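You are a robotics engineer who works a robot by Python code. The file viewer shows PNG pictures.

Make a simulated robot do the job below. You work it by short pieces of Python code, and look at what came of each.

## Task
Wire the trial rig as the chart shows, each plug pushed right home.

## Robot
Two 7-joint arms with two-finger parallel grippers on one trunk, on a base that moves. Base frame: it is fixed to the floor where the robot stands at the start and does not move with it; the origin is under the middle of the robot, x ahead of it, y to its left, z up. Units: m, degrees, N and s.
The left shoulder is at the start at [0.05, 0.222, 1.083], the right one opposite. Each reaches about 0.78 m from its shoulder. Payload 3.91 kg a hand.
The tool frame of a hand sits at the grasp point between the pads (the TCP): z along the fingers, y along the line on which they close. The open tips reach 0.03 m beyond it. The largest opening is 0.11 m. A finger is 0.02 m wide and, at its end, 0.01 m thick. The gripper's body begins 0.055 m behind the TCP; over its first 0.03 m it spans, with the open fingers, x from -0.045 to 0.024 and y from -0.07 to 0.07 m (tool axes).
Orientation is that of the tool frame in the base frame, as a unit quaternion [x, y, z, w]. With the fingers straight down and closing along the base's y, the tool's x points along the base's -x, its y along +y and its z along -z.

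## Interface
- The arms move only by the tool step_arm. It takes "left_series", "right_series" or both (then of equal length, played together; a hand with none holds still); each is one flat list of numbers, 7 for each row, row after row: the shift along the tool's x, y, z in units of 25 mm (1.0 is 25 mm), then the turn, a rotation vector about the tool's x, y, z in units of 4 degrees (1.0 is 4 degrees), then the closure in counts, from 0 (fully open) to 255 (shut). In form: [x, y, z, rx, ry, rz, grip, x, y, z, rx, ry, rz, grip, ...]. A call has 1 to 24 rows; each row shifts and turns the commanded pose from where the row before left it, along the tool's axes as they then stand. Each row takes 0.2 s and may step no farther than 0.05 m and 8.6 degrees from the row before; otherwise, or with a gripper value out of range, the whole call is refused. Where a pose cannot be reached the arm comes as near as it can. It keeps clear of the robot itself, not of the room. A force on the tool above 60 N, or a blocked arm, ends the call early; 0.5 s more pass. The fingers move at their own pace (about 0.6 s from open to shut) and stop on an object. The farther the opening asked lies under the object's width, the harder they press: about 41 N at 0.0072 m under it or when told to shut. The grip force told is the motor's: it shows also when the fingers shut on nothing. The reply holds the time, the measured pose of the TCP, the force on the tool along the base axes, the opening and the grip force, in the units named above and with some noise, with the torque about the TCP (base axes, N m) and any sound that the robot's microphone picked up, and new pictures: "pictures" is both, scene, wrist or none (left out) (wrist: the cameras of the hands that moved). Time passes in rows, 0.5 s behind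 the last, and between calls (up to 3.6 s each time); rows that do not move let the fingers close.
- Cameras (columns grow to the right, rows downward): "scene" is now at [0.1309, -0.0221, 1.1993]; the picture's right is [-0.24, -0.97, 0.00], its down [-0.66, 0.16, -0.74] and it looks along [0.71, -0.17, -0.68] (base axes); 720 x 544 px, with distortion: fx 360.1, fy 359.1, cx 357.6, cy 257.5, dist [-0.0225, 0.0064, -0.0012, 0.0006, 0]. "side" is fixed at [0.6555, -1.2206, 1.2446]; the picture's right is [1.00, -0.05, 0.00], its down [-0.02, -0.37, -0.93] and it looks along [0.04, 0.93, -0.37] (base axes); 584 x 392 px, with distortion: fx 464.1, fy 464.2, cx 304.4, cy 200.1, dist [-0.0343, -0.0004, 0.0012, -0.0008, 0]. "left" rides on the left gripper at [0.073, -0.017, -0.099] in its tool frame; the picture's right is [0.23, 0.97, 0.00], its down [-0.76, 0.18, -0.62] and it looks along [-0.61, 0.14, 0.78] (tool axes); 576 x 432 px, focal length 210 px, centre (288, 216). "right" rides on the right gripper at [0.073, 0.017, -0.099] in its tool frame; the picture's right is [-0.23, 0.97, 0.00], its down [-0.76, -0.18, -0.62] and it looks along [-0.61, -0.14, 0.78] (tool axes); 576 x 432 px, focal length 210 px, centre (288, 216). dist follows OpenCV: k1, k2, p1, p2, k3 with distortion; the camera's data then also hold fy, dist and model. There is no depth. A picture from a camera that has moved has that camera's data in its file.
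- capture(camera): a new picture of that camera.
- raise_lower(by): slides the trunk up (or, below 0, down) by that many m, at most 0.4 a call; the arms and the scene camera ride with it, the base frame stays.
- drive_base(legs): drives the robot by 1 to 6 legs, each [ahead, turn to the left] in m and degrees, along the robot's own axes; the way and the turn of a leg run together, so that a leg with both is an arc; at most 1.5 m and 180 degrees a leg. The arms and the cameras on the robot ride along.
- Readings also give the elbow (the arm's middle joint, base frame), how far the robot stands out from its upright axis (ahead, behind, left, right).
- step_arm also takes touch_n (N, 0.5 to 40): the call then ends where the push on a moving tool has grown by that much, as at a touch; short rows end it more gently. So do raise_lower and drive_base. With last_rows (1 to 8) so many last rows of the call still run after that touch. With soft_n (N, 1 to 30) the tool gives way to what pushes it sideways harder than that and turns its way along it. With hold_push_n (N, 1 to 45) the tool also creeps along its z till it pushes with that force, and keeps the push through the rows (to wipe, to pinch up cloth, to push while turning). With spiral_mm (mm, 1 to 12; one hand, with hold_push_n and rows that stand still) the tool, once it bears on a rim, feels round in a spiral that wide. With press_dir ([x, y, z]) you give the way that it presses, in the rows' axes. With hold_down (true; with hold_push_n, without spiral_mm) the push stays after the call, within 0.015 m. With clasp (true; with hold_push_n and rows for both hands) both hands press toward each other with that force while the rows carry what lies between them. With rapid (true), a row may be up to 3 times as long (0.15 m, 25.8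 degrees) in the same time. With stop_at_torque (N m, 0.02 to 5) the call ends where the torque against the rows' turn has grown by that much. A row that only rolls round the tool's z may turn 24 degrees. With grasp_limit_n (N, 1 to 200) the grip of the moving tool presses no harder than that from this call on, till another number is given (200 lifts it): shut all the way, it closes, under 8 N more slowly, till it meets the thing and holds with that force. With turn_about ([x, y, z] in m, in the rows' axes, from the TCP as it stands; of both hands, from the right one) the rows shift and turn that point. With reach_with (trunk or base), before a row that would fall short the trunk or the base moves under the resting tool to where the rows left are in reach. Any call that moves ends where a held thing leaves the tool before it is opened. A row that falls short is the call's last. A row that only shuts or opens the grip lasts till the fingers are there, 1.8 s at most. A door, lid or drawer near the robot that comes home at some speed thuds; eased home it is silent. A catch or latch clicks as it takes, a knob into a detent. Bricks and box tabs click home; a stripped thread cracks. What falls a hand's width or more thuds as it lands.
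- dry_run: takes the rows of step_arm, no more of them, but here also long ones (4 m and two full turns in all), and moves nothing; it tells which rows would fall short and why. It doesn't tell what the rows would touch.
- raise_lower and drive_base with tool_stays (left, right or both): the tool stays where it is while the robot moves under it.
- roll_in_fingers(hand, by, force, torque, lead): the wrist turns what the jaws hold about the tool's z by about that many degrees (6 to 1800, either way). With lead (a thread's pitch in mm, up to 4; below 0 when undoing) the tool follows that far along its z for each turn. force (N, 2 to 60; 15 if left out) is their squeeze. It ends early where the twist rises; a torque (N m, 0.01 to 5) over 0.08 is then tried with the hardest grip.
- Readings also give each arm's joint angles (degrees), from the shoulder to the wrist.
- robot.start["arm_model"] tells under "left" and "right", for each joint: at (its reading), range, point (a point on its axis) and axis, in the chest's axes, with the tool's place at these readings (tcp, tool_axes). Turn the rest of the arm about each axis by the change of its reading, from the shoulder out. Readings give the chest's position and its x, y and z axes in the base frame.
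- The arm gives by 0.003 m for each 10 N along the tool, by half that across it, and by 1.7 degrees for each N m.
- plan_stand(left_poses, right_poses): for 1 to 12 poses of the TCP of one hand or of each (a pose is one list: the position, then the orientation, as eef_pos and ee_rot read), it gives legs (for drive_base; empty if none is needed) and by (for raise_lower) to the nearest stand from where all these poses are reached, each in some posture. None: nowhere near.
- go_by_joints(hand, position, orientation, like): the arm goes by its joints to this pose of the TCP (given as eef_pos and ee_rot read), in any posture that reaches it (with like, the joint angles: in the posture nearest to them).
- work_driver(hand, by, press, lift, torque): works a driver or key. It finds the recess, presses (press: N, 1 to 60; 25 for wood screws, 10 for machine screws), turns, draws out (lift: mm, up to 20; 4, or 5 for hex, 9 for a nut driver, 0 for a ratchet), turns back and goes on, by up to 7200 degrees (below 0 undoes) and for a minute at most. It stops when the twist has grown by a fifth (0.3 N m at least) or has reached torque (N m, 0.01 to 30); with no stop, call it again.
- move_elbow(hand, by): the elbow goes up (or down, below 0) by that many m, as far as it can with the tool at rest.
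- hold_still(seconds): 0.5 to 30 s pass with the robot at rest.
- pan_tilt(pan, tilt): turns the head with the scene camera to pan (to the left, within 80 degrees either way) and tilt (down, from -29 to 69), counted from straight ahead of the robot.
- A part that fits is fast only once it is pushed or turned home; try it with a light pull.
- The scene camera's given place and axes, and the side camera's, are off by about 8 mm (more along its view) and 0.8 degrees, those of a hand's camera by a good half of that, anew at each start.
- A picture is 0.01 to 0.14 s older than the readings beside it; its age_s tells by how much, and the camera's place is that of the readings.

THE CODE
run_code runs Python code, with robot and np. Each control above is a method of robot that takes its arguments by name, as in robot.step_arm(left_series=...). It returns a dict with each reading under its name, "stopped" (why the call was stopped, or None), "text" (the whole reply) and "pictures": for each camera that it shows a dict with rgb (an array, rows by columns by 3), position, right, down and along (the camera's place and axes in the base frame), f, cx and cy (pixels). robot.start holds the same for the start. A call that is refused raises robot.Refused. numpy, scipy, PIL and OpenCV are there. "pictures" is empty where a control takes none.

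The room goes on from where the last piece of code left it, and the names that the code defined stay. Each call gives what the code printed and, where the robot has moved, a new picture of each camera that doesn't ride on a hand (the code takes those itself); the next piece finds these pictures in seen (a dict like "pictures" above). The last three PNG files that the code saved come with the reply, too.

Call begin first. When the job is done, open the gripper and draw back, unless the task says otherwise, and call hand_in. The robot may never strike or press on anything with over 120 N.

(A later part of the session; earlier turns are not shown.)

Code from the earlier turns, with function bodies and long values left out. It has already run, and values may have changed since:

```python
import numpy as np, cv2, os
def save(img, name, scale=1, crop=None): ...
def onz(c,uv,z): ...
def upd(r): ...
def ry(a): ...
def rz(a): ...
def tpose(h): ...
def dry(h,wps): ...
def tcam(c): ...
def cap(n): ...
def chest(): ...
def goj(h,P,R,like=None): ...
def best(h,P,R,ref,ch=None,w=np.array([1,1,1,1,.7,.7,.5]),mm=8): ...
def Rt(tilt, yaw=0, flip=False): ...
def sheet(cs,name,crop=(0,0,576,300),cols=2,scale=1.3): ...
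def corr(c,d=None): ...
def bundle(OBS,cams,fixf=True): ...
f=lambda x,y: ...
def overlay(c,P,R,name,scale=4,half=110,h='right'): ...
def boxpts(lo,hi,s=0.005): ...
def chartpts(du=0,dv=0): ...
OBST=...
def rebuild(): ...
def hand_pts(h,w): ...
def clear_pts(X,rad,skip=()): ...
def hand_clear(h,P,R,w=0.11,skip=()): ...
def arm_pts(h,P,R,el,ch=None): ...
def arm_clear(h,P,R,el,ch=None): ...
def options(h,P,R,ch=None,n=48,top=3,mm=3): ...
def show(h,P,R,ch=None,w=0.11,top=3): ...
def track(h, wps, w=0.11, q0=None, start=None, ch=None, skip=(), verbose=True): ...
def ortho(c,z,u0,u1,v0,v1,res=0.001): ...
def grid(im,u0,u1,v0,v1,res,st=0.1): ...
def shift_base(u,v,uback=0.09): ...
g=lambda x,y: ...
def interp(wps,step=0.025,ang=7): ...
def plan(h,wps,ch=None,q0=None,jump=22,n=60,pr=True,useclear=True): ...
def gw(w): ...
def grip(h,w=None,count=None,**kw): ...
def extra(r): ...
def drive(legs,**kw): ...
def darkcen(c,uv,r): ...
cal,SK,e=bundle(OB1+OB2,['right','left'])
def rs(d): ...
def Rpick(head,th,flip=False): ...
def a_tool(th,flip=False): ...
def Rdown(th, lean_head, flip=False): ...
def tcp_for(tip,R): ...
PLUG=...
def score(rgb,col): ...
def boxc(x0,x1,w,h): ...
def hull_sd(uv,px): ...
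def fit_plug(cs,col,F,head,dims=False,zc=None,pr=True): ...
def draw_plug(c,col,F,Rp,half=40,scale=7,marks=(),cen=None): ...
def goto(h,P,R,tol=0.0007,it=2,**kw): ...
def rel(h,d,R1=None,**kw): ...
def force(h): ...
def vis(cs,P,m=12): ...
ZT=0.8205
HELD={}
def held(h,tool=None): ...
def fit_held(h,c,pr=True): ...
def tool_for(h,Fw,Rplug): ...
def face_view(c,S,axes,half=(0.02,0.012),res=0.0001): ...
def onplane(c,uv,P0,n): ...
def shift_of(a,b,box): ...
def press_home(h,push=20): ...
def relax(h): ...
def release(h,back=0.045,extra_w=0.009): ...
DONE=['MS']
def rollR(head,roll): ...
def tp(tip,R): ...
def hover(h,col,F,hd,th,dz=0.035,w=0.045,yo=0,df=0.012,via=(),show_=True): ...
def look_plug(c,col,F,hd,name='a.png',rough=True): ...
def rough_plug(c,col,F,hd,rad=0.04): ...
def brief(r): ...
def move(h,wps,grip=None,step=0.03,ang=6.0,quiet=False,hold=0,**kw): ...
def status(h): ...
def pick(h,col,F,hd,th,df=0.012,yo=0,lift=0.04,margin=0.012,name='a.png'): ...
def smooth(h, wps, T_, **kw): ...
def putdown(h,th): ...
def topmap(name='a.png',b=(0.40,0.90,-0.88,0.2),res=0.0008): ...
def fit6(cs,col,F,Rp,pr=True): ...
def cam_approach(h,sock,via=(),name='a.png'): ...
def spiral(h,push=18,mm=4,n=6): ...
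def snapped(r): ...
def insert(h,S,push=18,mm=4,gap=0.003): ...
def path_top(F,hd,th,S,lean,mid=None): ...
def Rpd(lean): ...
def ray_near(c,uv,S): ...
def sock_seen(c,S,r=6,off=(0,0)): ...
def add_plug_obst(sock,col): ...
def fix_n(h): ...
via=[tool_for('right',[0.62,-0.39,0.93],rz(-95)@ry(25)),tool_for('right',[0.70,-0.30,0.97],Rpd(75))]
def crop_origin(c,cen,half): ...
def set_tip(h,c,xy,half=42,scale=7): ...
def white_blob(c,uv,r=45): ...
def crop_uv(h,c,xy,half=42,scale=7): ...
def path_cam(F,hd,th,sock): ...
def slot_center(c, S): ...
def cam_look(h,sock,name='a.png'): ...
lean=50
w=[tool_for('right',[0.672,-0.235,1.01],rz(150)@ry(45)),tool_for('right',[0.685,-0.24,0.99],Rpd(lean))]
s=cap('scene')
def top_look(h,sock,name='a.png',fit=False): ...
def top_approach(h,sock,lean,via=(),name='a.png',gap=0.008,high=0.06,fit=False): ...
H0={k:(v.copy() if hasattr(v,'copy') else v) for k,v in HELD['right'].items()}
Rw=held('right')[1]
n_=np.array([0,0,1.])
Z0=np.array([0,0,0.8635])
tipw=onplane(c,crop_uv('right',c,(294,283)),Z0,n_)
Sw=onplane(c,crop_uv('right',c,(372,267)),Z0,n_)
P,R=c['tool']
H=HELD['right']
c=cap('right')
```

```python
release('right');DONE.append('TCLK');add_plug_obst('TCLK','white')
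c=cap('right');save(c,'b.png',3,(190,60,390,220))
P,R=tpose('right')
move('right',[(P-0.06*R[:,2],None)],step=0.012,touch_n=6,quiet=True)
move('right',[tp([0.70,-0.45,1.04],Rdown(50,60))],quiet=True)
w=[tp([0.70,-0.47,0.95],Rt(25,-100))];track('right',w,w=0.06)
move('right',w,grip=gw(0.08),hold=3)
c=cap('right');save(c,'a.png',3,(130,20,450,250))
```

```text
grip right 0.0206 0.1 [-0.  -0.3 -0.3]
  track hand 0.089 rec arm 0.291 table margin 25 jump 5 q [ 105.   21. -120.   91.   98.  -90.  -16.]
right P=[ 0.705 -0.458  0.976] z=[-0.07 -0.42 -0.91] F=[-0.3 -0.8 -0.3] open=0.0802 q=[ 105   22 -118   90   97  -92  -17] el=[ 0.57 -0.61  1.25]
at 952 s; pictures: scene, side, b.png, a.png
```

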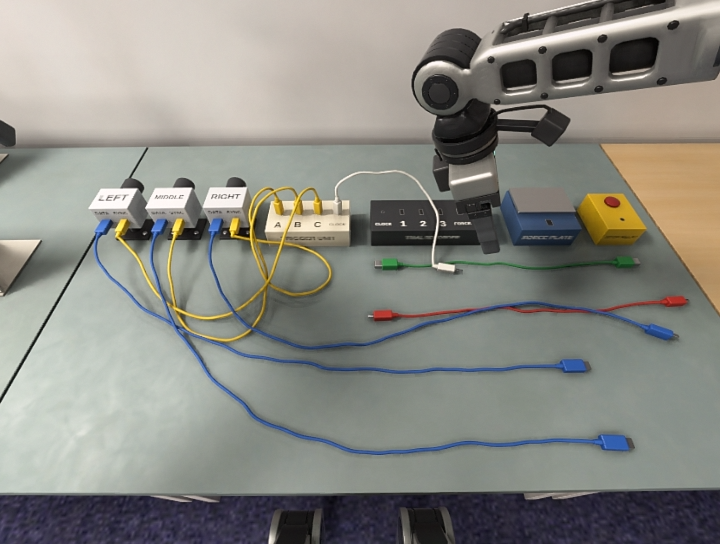

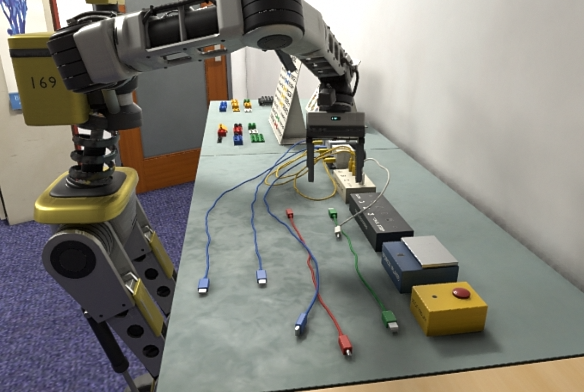

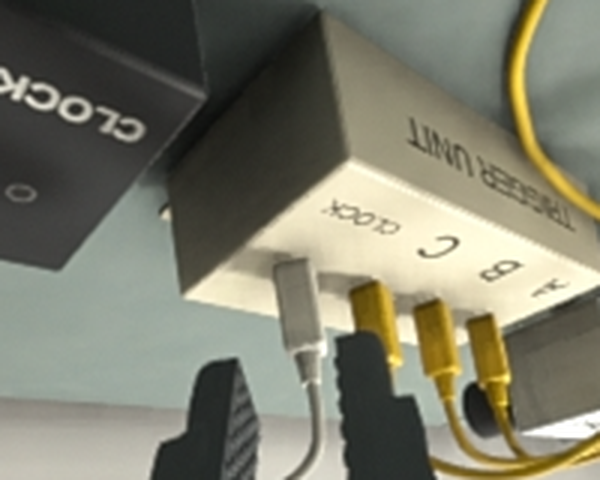

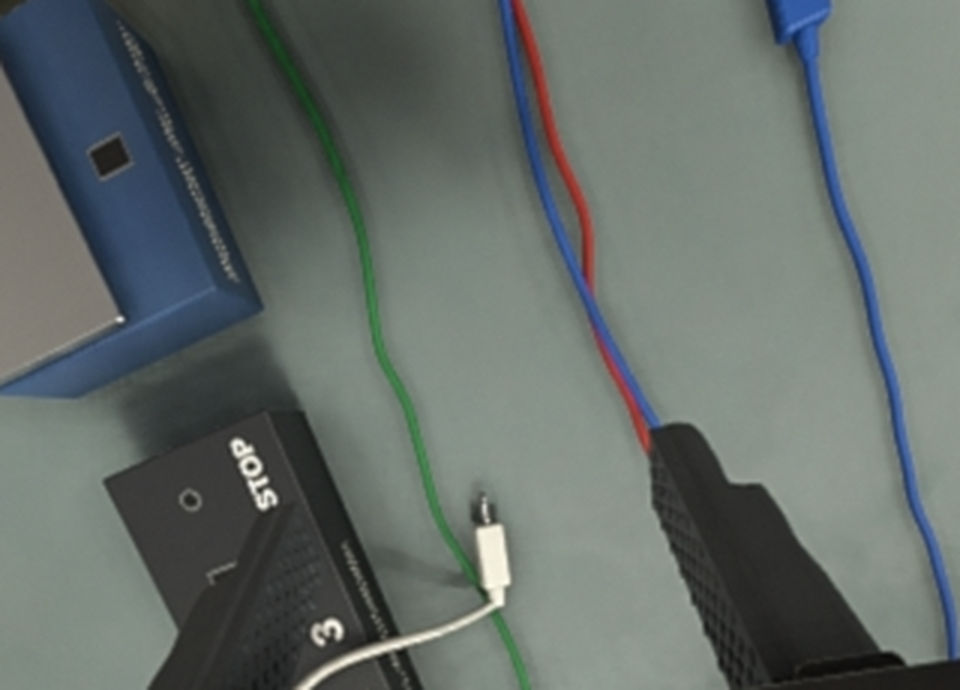

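```python
F=onz(corr(c),(130+489/3,20+524/3),0.831);print(F);hd=-105
cs=[]
for tip,R in (([0.705,-0.44,0.885],Rt(25,-100)),([0.66,-0.44,0.875],Rt(25,-100)),([0.69,-0.40,0.89],Rt(35,-100))):
    w=[tp(tip,R)];tr=track('right',w,w=0.08,verbose=False);assert tr[0][0]>0.01
    move('right',w,hold=2,quiet=True,touch_n=6);cs.append(cap('right'))
F[2]=0.8265
F6,R6=fit6(cs,'white',F,rz(hd))
sheet([draw_plug(c_,'white',F6,R6,36,5,cen=F-0.012*rz(hd)[:,0]) for c_ in cs],'a.png',cols=3,scale=1)
```

```text
[ 0.7166 -0.4493  0.831 ]
fit6 [ 0.7179 -0.4488  0.8221] yaw,pitch(down+),roll [-103.5    5.4   18.9] rms 0.328
at 960 s; pictures: scene, side, a.png
```

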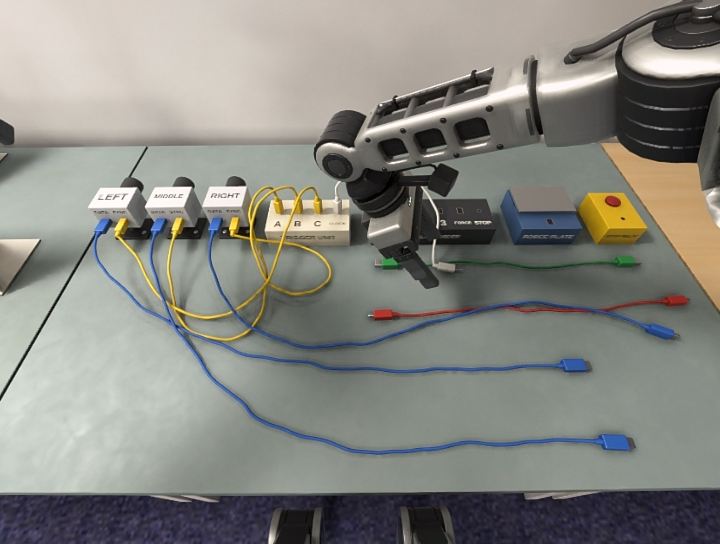

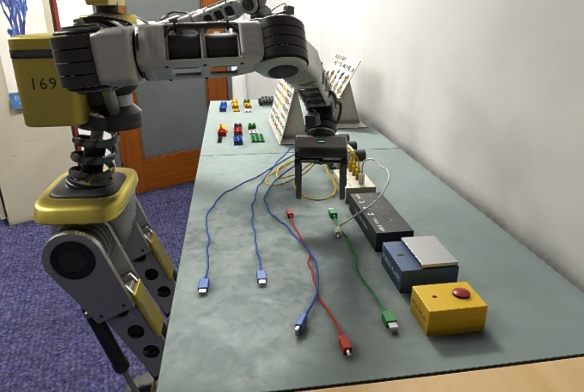

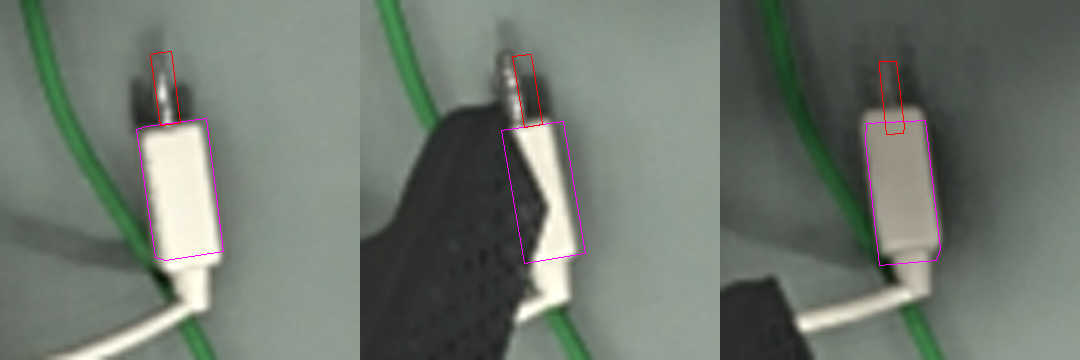

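```python
F,hd=fit_plug([cs[0]],'white',[0.7175,-0.450],-103)
th=15;Rv=Rt(th,hd)
tip=F-0.011*rz(hd)[:,0];tip[2]=ZT+0.0026+0.020
w=[tp(tip+[0,0,0.03],Rv),tp(tip,Rv)];track('right',w,w=0.026)
move('right',w,grip=gw(0.026),step=0.01,hold=2,quiet=True,touch_n=6)
c=cap('right');F,hd=fit_plug([c],'white',F,hd);im1=draw_plug(c,'white',F,rz(hd),36,5)
tip=F-0.012*rz(hd)[:,0];tip[2]=ZT+0.0026+0.0055
move('right',[tp(tip,Rt(th,hd))],step=0.002,touch_n=4.5)
P,R=tpose('right');HELD['right']=dict(col='white',F=R.T@(F-P)*[1,0,1],R=Rt(th,0).T)
r=grip('right',count=255);assert 0.009<r['right_opening']<0.013
rel('right',[-0.004,0,0.015],step=0.005)
move('right',[tool_for('right',[0.678,-0.445,0.84],rz(-112))],step=0.008,touch_n=6,quiet=True)
WR=putdown('right',th);print(WR)
upd(robot.hold_still(seconds=0.5))
c=cap('right');F,hd=look_plug(c,'white',WR,-112,name=None)
sheet([im1,draw_plug(c,'white',F,rz(hd),60,3)],'a.png',scale=1)
```

```text
plug white [ 0.7172 -0.4474  0.8265] head -104.3 rms 0.171 
  track hand 0.020 table arm 0.197 table margin 23 jump 4 q [  92.   19. -119.   80.   93.  -77.  -15.]
plug white [ 0.7174 -0.447   0.8265] head -104.1 rms 0.179 
right P=[ 0.72  -0.427  0.859] z=[-0.06 -0.26 -0.96] F=[-0.4 -0.6  0. ] open=0.0261 q=[  90   18 -119   79   91  -76  -15] el=[ 0.59 -0.59  1.18]
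grip right 0.0107 40.9 [-0.1  0.   1. ]
  ! stopped in row 5 (right hand): touch []
grip right 0.0237 0.0 [-0.8  0.2 -0.2]
[ 0.678  -0.4443  0.8269]
plug white [ 0.6757 -0.4467  0.8265] head -111.3 rms 0.133
at 975 s; pictures: scene, side, a.png
```

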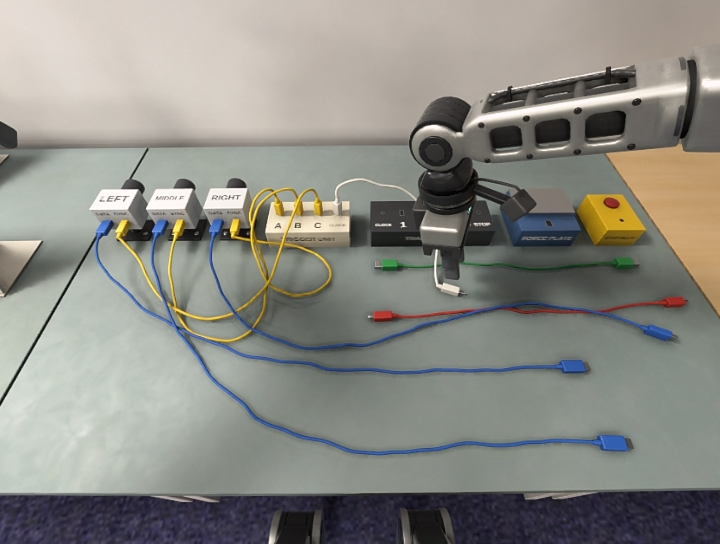

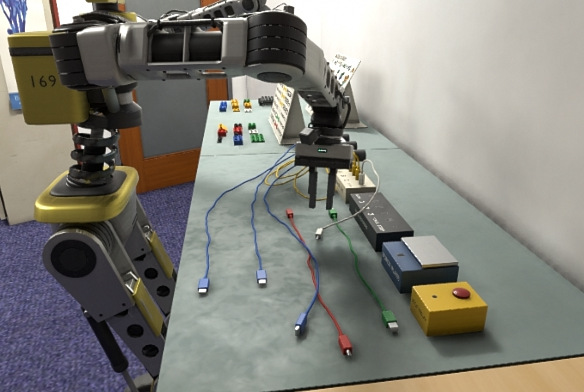

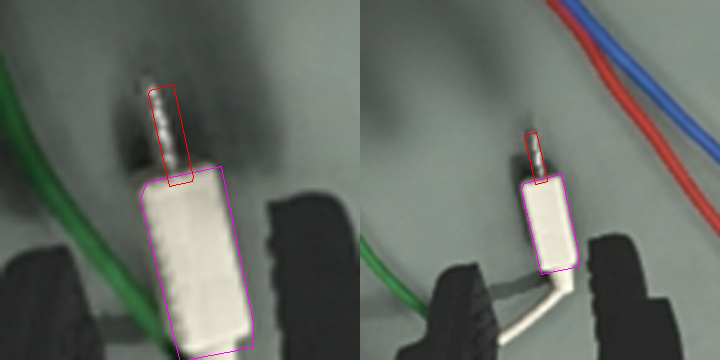

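```python
th=43
c=hover('right','white',F,hd,th,w=0.04,dz=0.03)
F,hd=look_plug(c,'white',F,hd,name=None,rough=False)
pick('right','white',F,hd,th,df=0.0125,name='b.png',lift=0.03,margin=0.011);fix_n('right')
via=[tool_for('right',[0.70,-0.42,0.92],rz(-108)@ry(45)),tool_for('right',[0.76,-0.37,0.95],Rpd(70))]
c=top_approach('right','RCLK',70,via,high=0.04)
```

```text
track hand 0.030 table arm 0.106 pTCLK margin 13 jump 6 q [  87.    2. -123.   65.   97. -102.   -7.]
right P=[ 0.687 -0.417  0.88 ] z=[-0.25 -0.64 -0.73] F=[ 0.5 -0.5 -0.1] open=0.0397 q=[  87    1 -124   64   97 -101   -7] el=[ 0.6  -0.5   1.17]
plug white [ 0.6745 -0.4501  0.8265] head -111.5 rms 0.105 
  ! stopped in row 9 (right hand): touch []
  touch at 0.8198 [-0.2 -0.7 -0.1]
plug white [ 0.6635 -0.4536  0.8265] head -217.9 rms 0.294 
grip right 0.0003 32.1 [-0.4 -0.2  0. ]
Traceback (most recent call last):
  File "code119", line 5, in <module>
    pick('right','white',F,hd,th,df=0.0125,name='b.png',lift=0.03,margin=0.011);fix_n('right')
    ~~~~^^^^^^^^^^^^^^^^^^^^^^^^^^^^^^^^^^^^^^^^^^^^^^^^^^^^^^^^^^^^^^^^^^^^^^^
  File "code52", line 38, in pick
    assert abs(r[h+'_opening']-g_['W']+0.001)<0.003,'bad grip'
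           ^^^^^^^^^^^^^^^^^^^^^^^^^^^^^^^^^^^^^^^^
AssertionError: bad grip
at 984 s; pictures: scene, side
```

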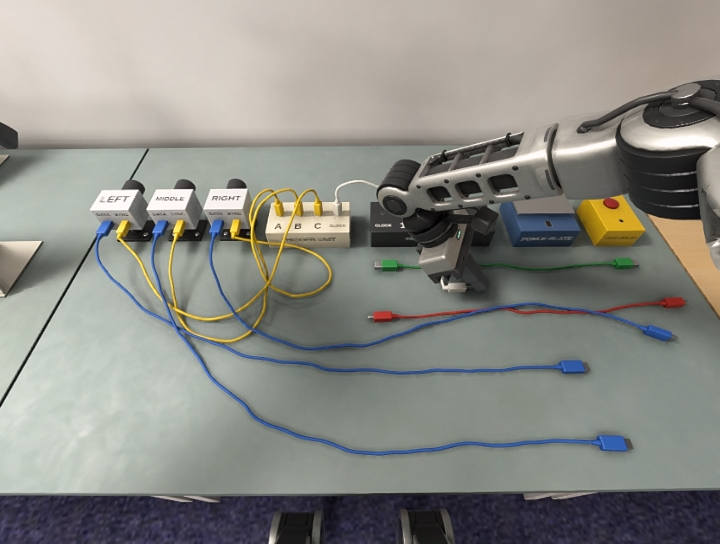

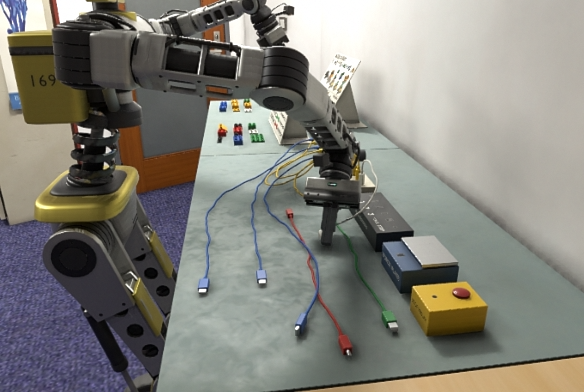

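```python
c0=cap('right')
P,R=tpose('right');rel('right',[0,0,0.002]);move('right',[(P-0.012*R[:,2]+[0,0,0.05],None)],step=0.008,touch_n=5,quiet=True)
w=[tp([0.68,-0.425,0.87],Rt(35,-111))];move('right',w,grip=gw(0.06),hold=3,quiet=True)
c=cap('right');sheet([c0,c],'a.png',crop=(200,70,380,230),scale=3)
```

```text
at 988 s; pictures: scene, side, a.png
```

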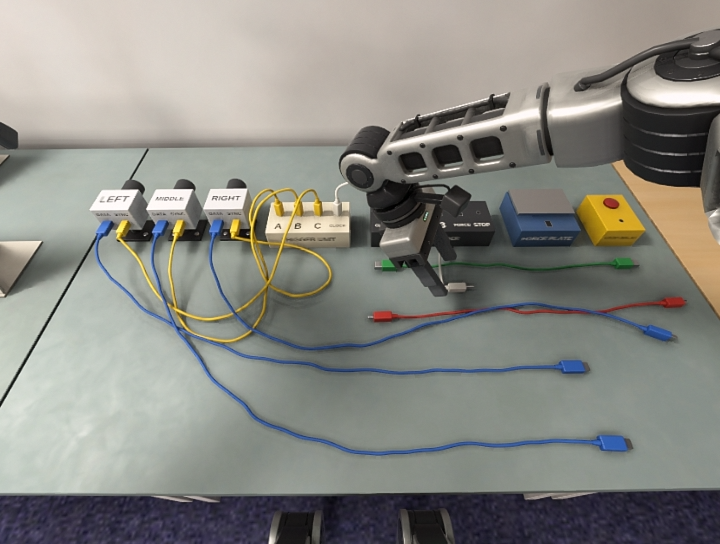

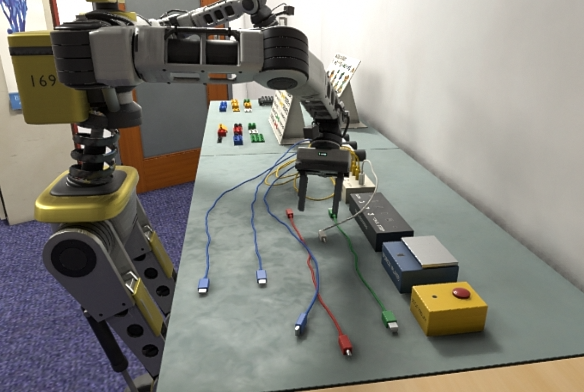

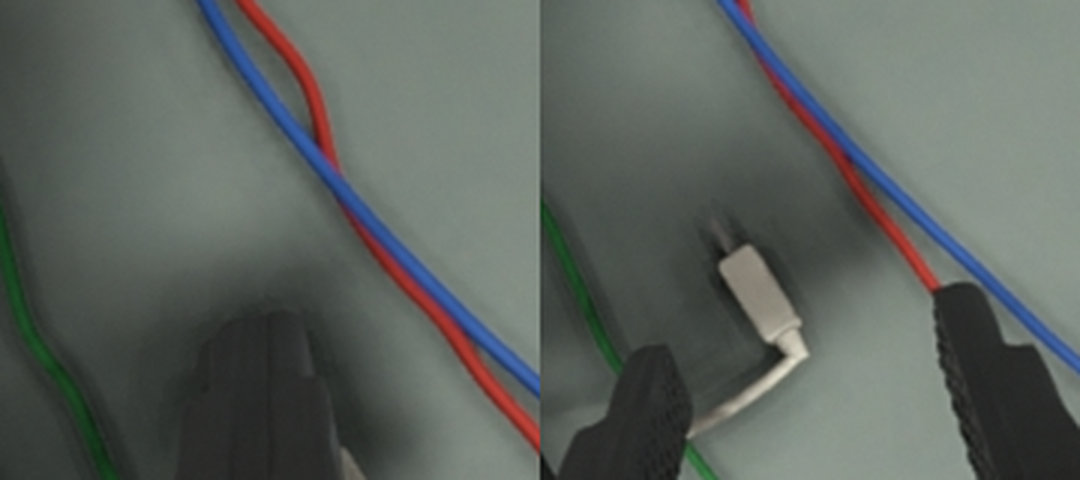

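```python
def safe_fit(c,col,F,hd,pr=False):
    try: F2,h2=fit_plug([c],col,F,hd,pr=pr)
    except Exception as ex: print('  fit failed');return F,hd,False
    if np.linalg.norm(F2-F)>0.0045 or abs(h2-hd)>9: print('  fit rejected',F2,round(h2));return F,hd,False
    return F2,h2,True
def pick(h,col,F,hd,th,df=0.012,yo=0,lift=0.04,margin=0.012,name='a.png',refit=True):
    g_=PLUG[col]
    def target(F,hd,dz):
        tip=np.array(F)-df*rz(hd)[:,0];tip[2]=ZT+0.01*np.sin(np.radians(th))+dz;return tp(tip,Rt(th,hd+yo))
    move(h,[target(F,hd,g_['H']+0.004)],grip=gw(g_['W']+margin),quiet=True,hold=2,step=0.01)
    if refit:
        c=cap(h);F,hd,ok=safe_fit(c,col,F,hd)
        if ok: move(h,[target(F,hd,g_['H']+0.003)],quiet=True)
    rel(h,[0,0,-g_['H']+0.002],step=0.003,touch_n=5)
    r=rel(h,[0,0,-0.011],step=0.001,touch_n=4.5)
    P,R=tpose(h);zc=(P+R@[-0.01,0,0.03])[2];print('  touch at',round(zc,4),force(h).round(1))
    assert r['stopped'] and abs(zc-ZT)<0.0035,'not on table'
    rel(h,[0,0,0.0012+max(0,force(h)[2])*0.0003],hold=2)
    c1=cap(h)
    if refit:
        F,hd,ok=safe_fit(c1,col,F,hd,True)
        P,R=tpose(h);d=target(F,hd,0)[0]-P;d[2]=0
        if ok and np.linalg.norm(d)>0.0012:
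            rel(h,d,hold=2);c1=cap(h);F,hd,ok=safe_fit(c1,col,F,hd)
    P,R=c1['tool'];Ft=R.T@(F-P);Ft[1]=0
    HELD[h]=dict(col=col,F=Ft,R=Rt(th,0).T)
    r=grip(h,count=255)
    assert abs(r[h+'_opening']-g_['W']+0.001)<0.003,'bad grip'
    rel(h,[0,0,lift],step=0.01,hold=2)
    c2=cap(h)
    if refit:
        Fn=fit_held(h,c2)
        if np.linalg.norm(Fn-Ft)<0.0045: HELD[h]['F']=Fn
    print('  in tool',HELD[h]['F'])
    if name: sheet([draw_plug(c1,col,F,rz(hd),36,5),draw_plug(c2,col,*held(h),36,5)],name,scale=1)
F=onz(corr(c),(200+(734-540)/3,70+254/3),0.832);F[2]=0.8265
F,hd=look_plug(c,'white',F,-92,name=None,rough=False)
c=hover('right','white',F,hd,th,w=0.05,dz=0.022,df=0.0125)
F,hd,ok=safe_fit(c,'white',F,hd,True);save(draw_plug(c,'white',F,rz(hd),36,5),'a.png')
pick('right','white',F,hd,th,df=0.0125,name='b.png',lift=0.03,margin=0.012,refit=False);fix_n('right')
```

```text
plug white [ 0.6844 -0.4629  0.8265] head -88.3 rms 0.12 
  track hand 0.022 table arm 0.152 table margin 18 jump 4 q [  91.    3. -129.   81.   87.  -93.  -14.]
right P=[ 0.683 -0.429  0.872] z=[ 0.02 -0.68 -0.73] F=[-0.2  0.9 -0.4] open=0.0502 q=[  90    4 -127   81   85  -95  -14] el=[ 0.6  -0.52  1.18]
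plug white [ 0.6867 -0.462   0.8265] head -88.2 rms 0.09 
  ! stopped in row 10 (right hand): touch []
  touch at 0.8188 [ 0.8 -0.3  0.6]
grip right 0.0108 41.2 [0.  0.  0.4]
  in tool [0.0048 0.     0.0374]
  n fix mm -0.1
at 997 s; pictures: scene, side, a.png, b.png
```

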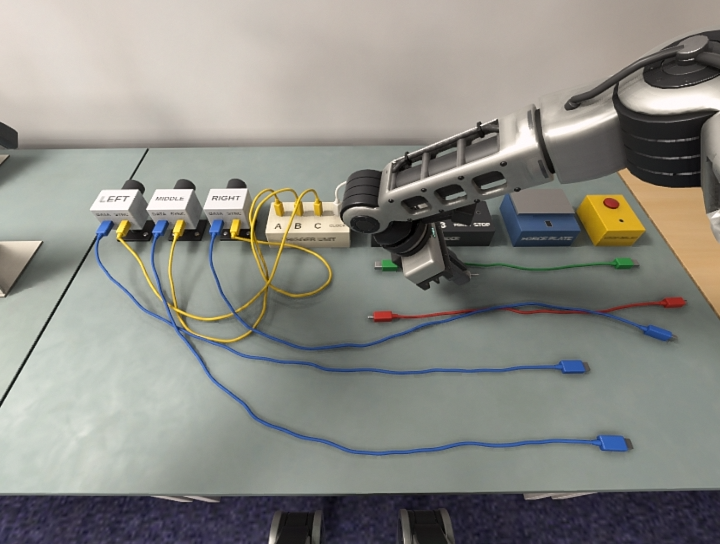

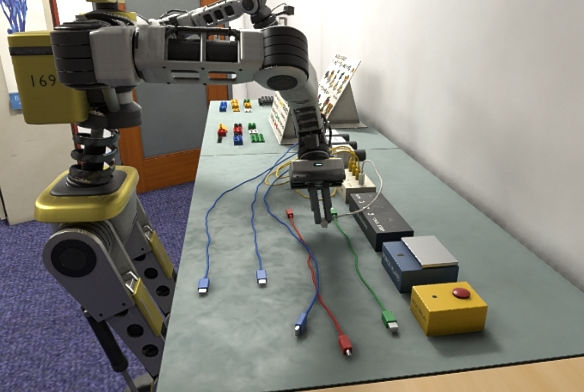

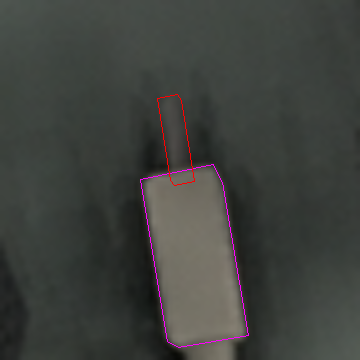

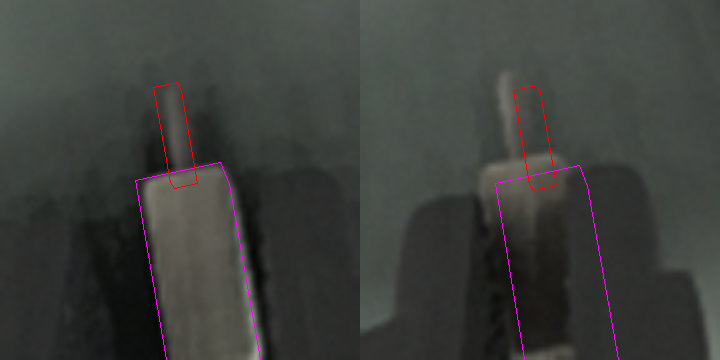

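```python
via=[tool_for('right',[0.70,-0.42,0.92],rz(-95)@ry(45)),tool_for('right',[0.75,-0.36,0.95],Rpd(70))]
c=top_approach('right','RCLK',70,via,high=0.04,gap=0.009)
```

```text
track hand 0.024 rec arm 0.182 table margin 21 jump 6 q [ 72.  34. -89.  75. 110. -39. -46.]
every row is in reach
right P=[ 0.812 -0.359  0.914] z=[ 0.25  0.69 -0.68] F=[ 0.5  1.2 -0.4] open=0.0108 q=[ 73  34 -90  76 112 -38 -47] el=[ 0.54 -0.66  1.11]
nominal [ 0.8199 -0.334   0.8628] tip [ 0.8205 -0.3362  0.8706] axis [ 0.001 -0.002 -1.   ]
at 1004 s; pictures: scene, side, a.png
```

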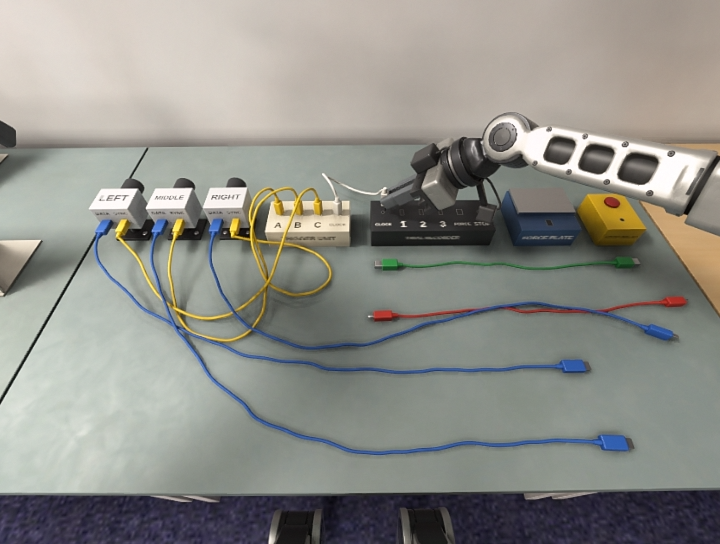

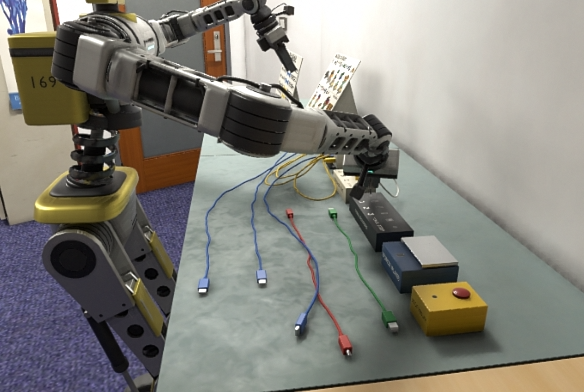

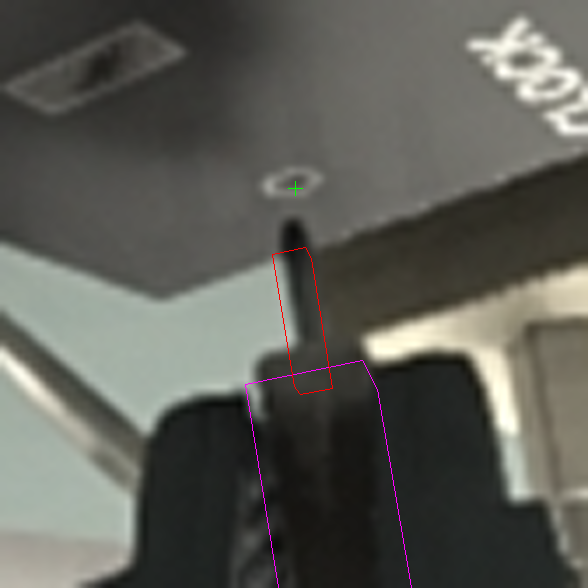

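```python
Sv=ray_near(c,crop_uv('right',c,(292,182)),SK['RCLK']+[0,0,0.0005]);print(Sv)
def set_tip(h,c,xy,half=42,scale=7):
    # slide the model along its axis and sideways until its tip is seen at xy
    H=HELD[h];Fw,Rw=held(h,c['tool']);uv=crop_origin(c,Fw+Rw[:,0]*0.01,half)+np.array(xy)/scale
    tip=Fw+Rw[:,0]*PLUG[H['col']]['tl'];d=onplane(c,uv,tip,Rw[:,2])-tip;H['F']=H['F']+c['tool'][1].T@d;print('tip moved',(d*1000).round(1),'in tool',H['F'])
set_tip('right',c,(292,223))
r=insert('right',Sv)
assert snapped(r)
release('right');DONE.append('RCLK');add_plug_obst('RCLK','white')
c=cap('right');save(c,'b.png',3,(190,60,390,220))
P,R=tpose('right')
move('right',[(P-0.05*R[:,2],None),tp([0.72,-0.55,1.02],Rdown(50,80))],quiet=True)
s=cap('scene');F,hd=rough_plug(s,'blue',onz(corr(s),(668,335),0.826),-110);print(F,hd)
c=hover('right','blue',F,hd,50,df=0.012,via=[tp([0.62,-0.70,0.95],Rt(40,-100))])
F,hd=look_plug(c,'blue',F,hd)
```

```text
[ 0.8199 -0.3345  0.8622]
tip moved [-0.5  0.2 -3.6] in tool [0.0074 0.0006 0.0397]
spiral ('stopped in row 6 (right hand): it sank and bears again, or is held from two sides', ['the right tool went since the first touch: [0.0002, -0.0013, -0.0136]', 'heard: snap']) | face [ 0.8194 -0.3331  0.86  ] F [-2.9 -1.5  2.2] open 0.0109
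  body face short of the socket face by -2.2 mm
grip right 0.021 0.1 [-0.1  0.4  0.4]
[ 0.5923 -0.7459  0.8245] -106.32461912913146
  track hand 0.035 table arm 0.146 table margin 1 jump 13 q [  67.   59.  -97.  104.   51. -113.  -25.]
right P=[ 0.601 -0.713  0.882] z=[-0.21 -0.74 -0.64] F=[-0.1 -0.8  0.5] open=0.0447 q=[  81   58 -115  104   58 -107  -21] el=[ 0.47 -0.75  1.15]
plug blue [ 0.5931 -0.7492  0.8245] head -107.9 rms 0.355
at 1018 s; pictures: scene, side, b.png, a.png
```

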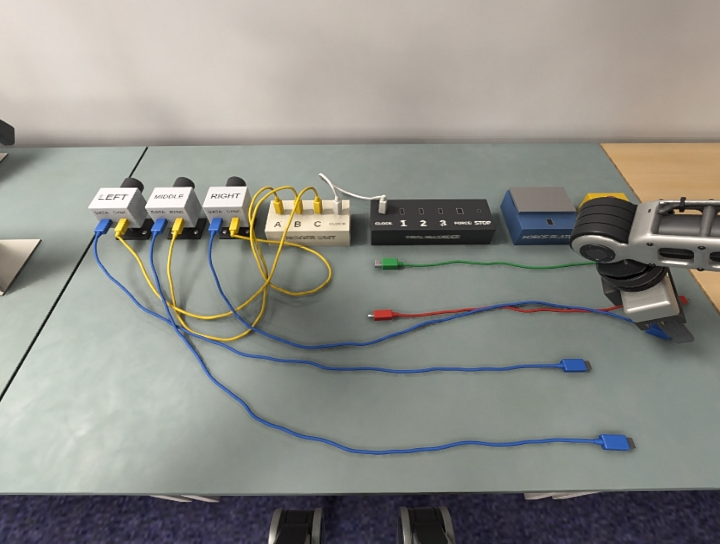

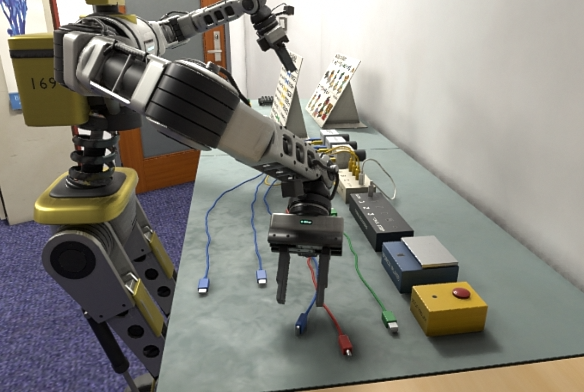

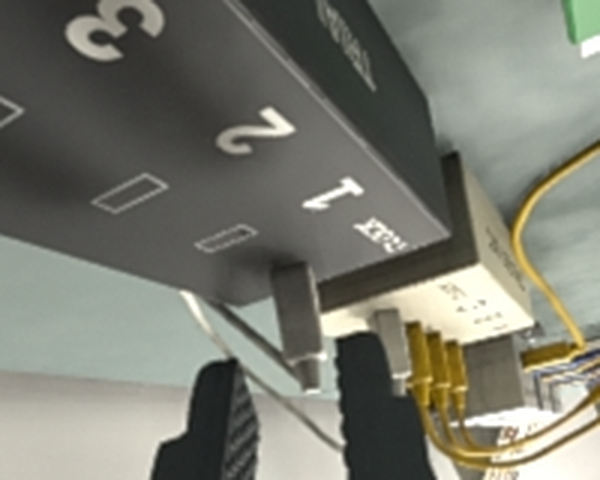

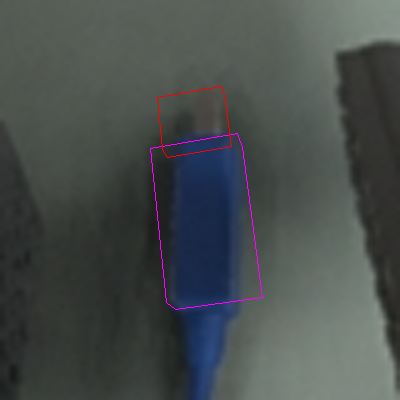

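```python
import inspect
c=cap('right')
save(c,'r.png',2)
print(tpose('right'),F,hd)
```

```text
(array([ 0.6011, -0.7134,  0.8823]), array([[-0.1758, -0.961 , -0.2133],
       [-0.6161,  0.2764, -0.7376],
       [ 0.7678,  0.0018, -0.6407]])) [ 0.5931 -0.7492  0.8245] -107.9438308193084
at 1018 s; pictures: r.png
```

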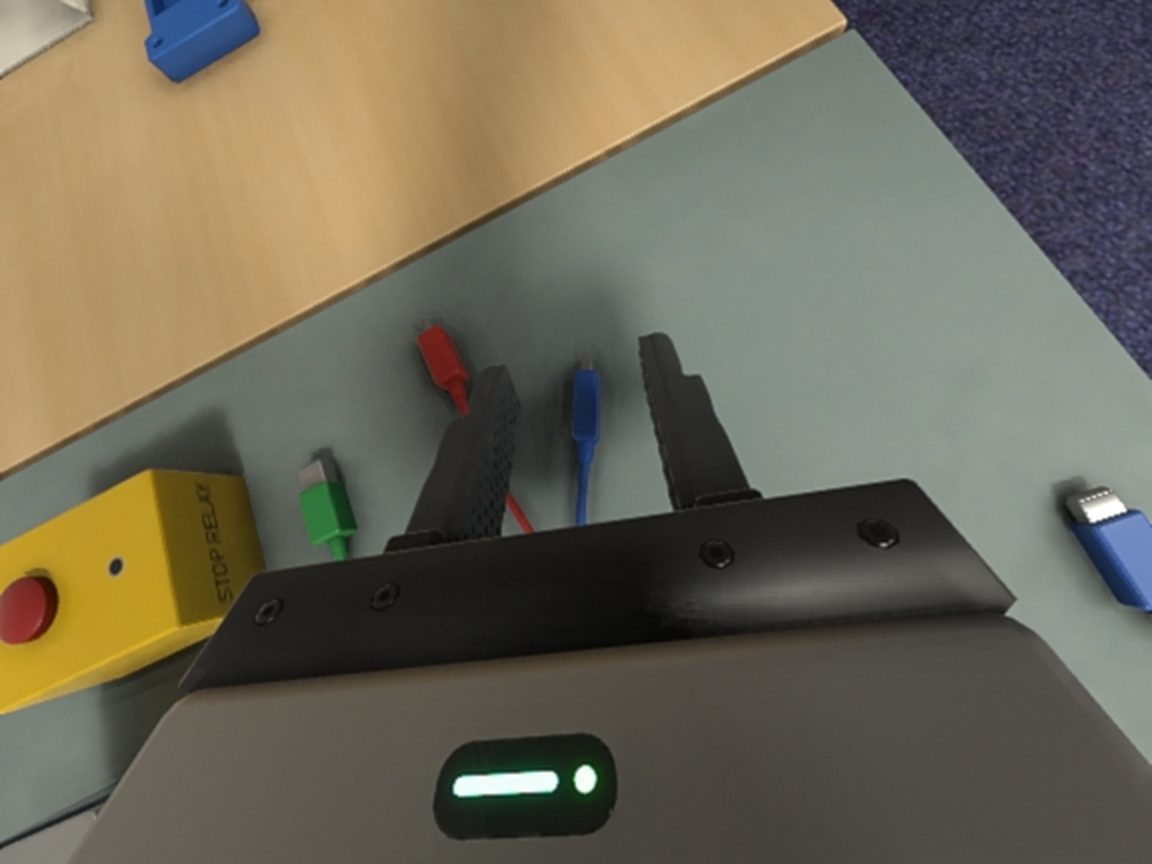

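```python
print(PLUG); print(SK)
s=cap('scene');save(s,'s.png',2)
d=cap('side');save(d,'d.png',2)
```

```text
{'yellow': {'L': 0.0265, 'W': 0.012, 'H': 0.012, 'tl': 0.014, 'tw': 0.0035, 'th': 0.0035}, 'white': {'L': 0.0265, 'W': 0.012, 'H': 0.012, 'tl': 0.014, 'tw': 0.0035, 'th': 0.0035}, 'blue': {'L': 0.0285, 'W': 0.016, 'H': 0.008, 'tl': 0.01, 'tw': 0.012, 'th': 0.0045}, 'green': {'L': 0.024, 'W': 0.016, 'H': 0.013, 'tl': 0.012, 'tw': 0.0115, 'th': 0.008}, 'red': {'L': 0.026, 'W': 0.012, 'H': 0.012, 'tl': 0.011, 'tw': 0.0055, 'th': 0.0055}}
{'A': array([ 0.8205, -0.1536,  0.8622]), 'B': array([ 0.8204, -0.1877,  0.8625]), 'C': array([ 0.8202, -0.2216,  0.8626]), 'FP': array([ 0.7884, -0.6204,  0.8633]), 'LD': array([0.7958, 0.1367, 0.8722]), 'LS': array([0.7958, 0.1052, 0.8723]), 'MD': array([0.7948, 0.0416, 0.8723]), 'MS': array([0.7941, 0.0099, 0.8731]), 'R1': array([ 0.8197, -0.3682,  0.8629]), 'R2': array([ 0.8195, -0.402 ,  0.8628]), 'R3': array([ 0.8194, -0.4362,  0.8629]), 'RCLK': array([ 0.8199, -0.334 ,  0.8628]), 'RD': array([ 0.7931, -0.0532,  0.8735]), 'RF': array([ 0.8191, -0.4704,  0.8631]), 'RS': array([ 0.819 , -0.5042,  0.8631]), 'RSY': array([ 0.7929, -0.0849,  0.8737]), 'SR': array([ 0.7934, -0.7514,  0.8635]), 'TCLK': array([ 0.82  , -0.2555,  0.8627])}
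at 1018 s; pictures: s.png, d.png
```

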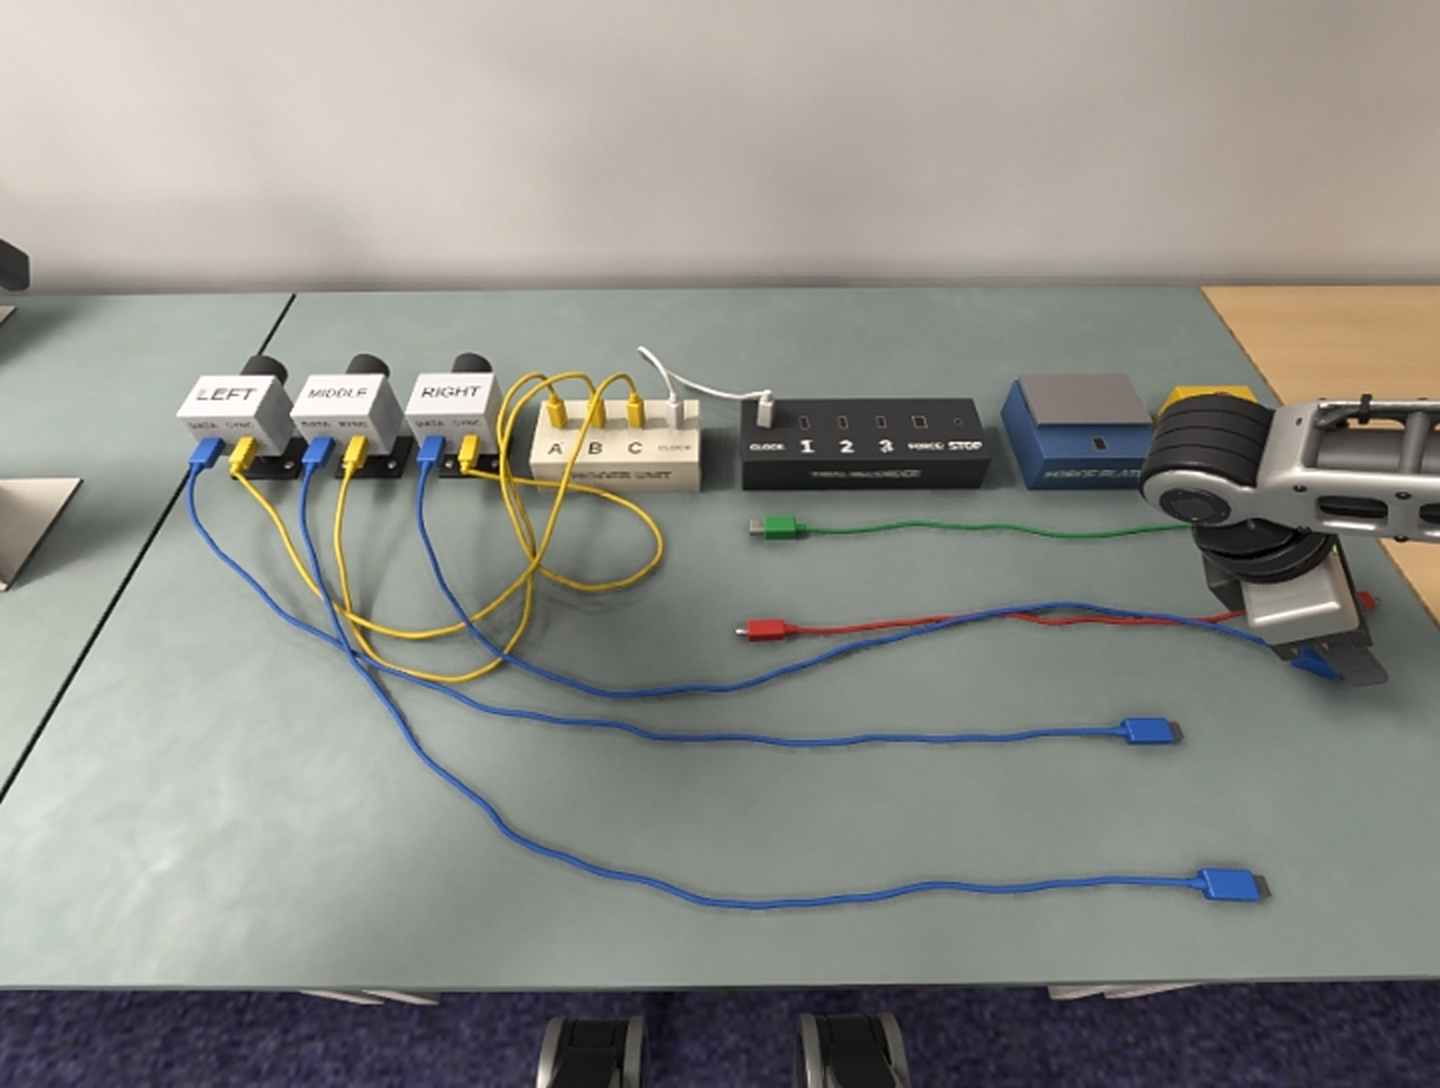

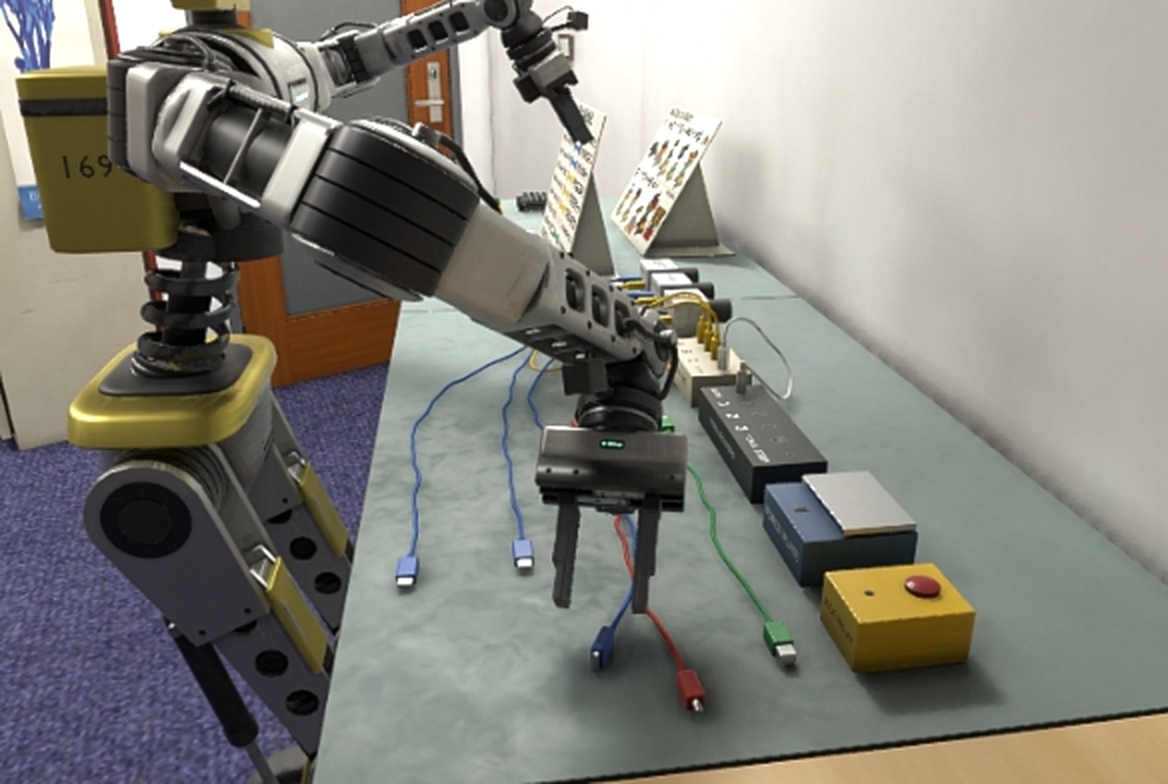

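```python
PLUG['bluee']={'L':0.0285,'W':0.008,'H':0.016,'tl':0.01,'tw':0.0045,'th':0.012}
_score=score
def score(rgb,col): return _score(rgb,'blue' if col=='bluee' else col)
F,hd=fit_plug([c],'bluee',F,hd)
F,hd=look_plug(c,'bluee',F,hd,'a.png',rough=False)
s=topmap('b.png')
print(robot.start['arm_model']['right'])
```

```text
plug bluee [ 0.5911 -0.7461  0.8285] head -117.1 rms 0.124 
plug bluee [ 0.5911 -0.7461  0.8285] head -117.1 rms 0.124 
{'at': [-1.86, 121.24, 36.12, 101.64, -49.62, 111.31, -149.63], 'range': [[-66.0, 170.0], [-23.0, 147.0], [-147.0, 147.0], [2.0, 144.0], [-164.0, 164.0], [-115.0, 115.0], [-172.0, 172.0]], 'point': [[0.05, -0.1578, 0.0], [0.05, -0.2222, 0.0], [0.0515, -0.2986, 0.0463], [0.0715, -0.4706, 0.1638], [0.1492, -0.4426, 0.2094], [0.3065, -0.3501, 0.2805], [0.3065, -0.3502, 0.2255]], 'axis': [[0.0, -1.0, 0.0], [-0.9995, 0.0, 0.0325], [0.0169, -0.855, 0.5184], [-0.5667, 0.419, 0.7094], [0.8034, 0.472, 0.363], [-0.5063, 0.8623, -0.0006], [0.0, -0.0007, -1.0]], 'slides': [False, False, False, False, False, False, False], 'tcp': [0.3065, -0.3503, 0.0905], 'tool_axes': [[-1.0, -0.0008, 0.0], [-0.0008, 1.0, -0.0007], [0.0, -0.0007, -1.0]]}
at 1018 s; pictures: a.png, b.png
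```

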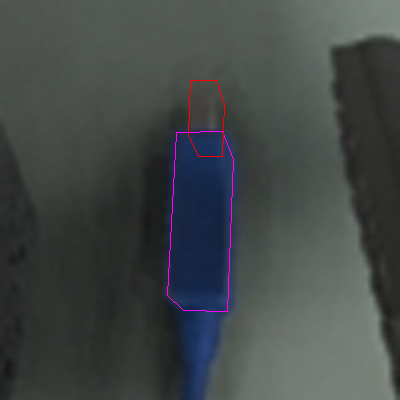

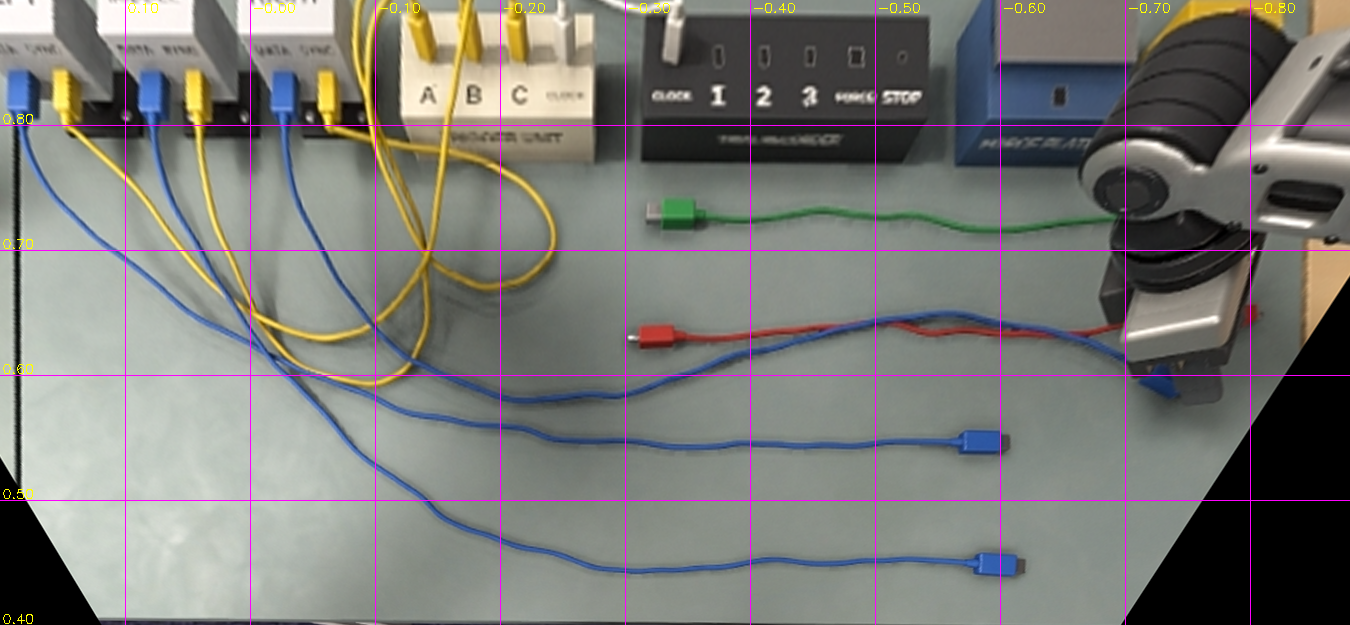

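```python
h='right'
c=hover(h,'bluee',F,hd,50,dz=0.03,w=0.03)
F,hd,ok=safe_fit(c,'bluee',F,hd,True)
pick(h,'bluee',F,hd,50,margin=0.014)
fix_n(h)
wps=[tool_for(h,[0.585,-0.70,0.98],rz(-100)),tool_for(h,[0.55,-0.62,1.05],rz(-90))]
tr=track(h,wps,w=0.01);print(dry(h,wps))
```

```text
track hand 0.030 table arm 0.141 table margin 7 jump 5 q [  80.   54. -113.   95.   66. -108.  -17.]
right P=[ 0.607 -0.715  0.879] z=[-0.35 -0.68 -0.64] F=[ 0.5  0.8 -0.3] open=0.0297 q=[  79   55 -112   95   65 -109  -17] el=[ 0.48 -0.75  1.15]
plug bluee [ 0.59   -0.7447  0.8285] head -116.1 rms 0.116 
  ! stopped in row 9 (right hand): touch []
  touch at 0.8199 [-0.7  1.1  0.4]
plug bluee [ 0.591  -0.7455  0.8285] head -117.0 rms 0.127 
grip right 0.0085 41.4 [-0.2  0.  -1.2]
held shift along,side (mm) [-3.1 -1. ] rms 0.102
  in tool [0.0068 0.001  0.0376]
  n fix mm 1.3
  track hand 0.057 table arm 0.168 table margin 1 jump 6 q [ 127.   40. -128.  135.   96. -112.   -8.]
every row is in reach
at 1028 s; pictures: scene, side, a.png
```

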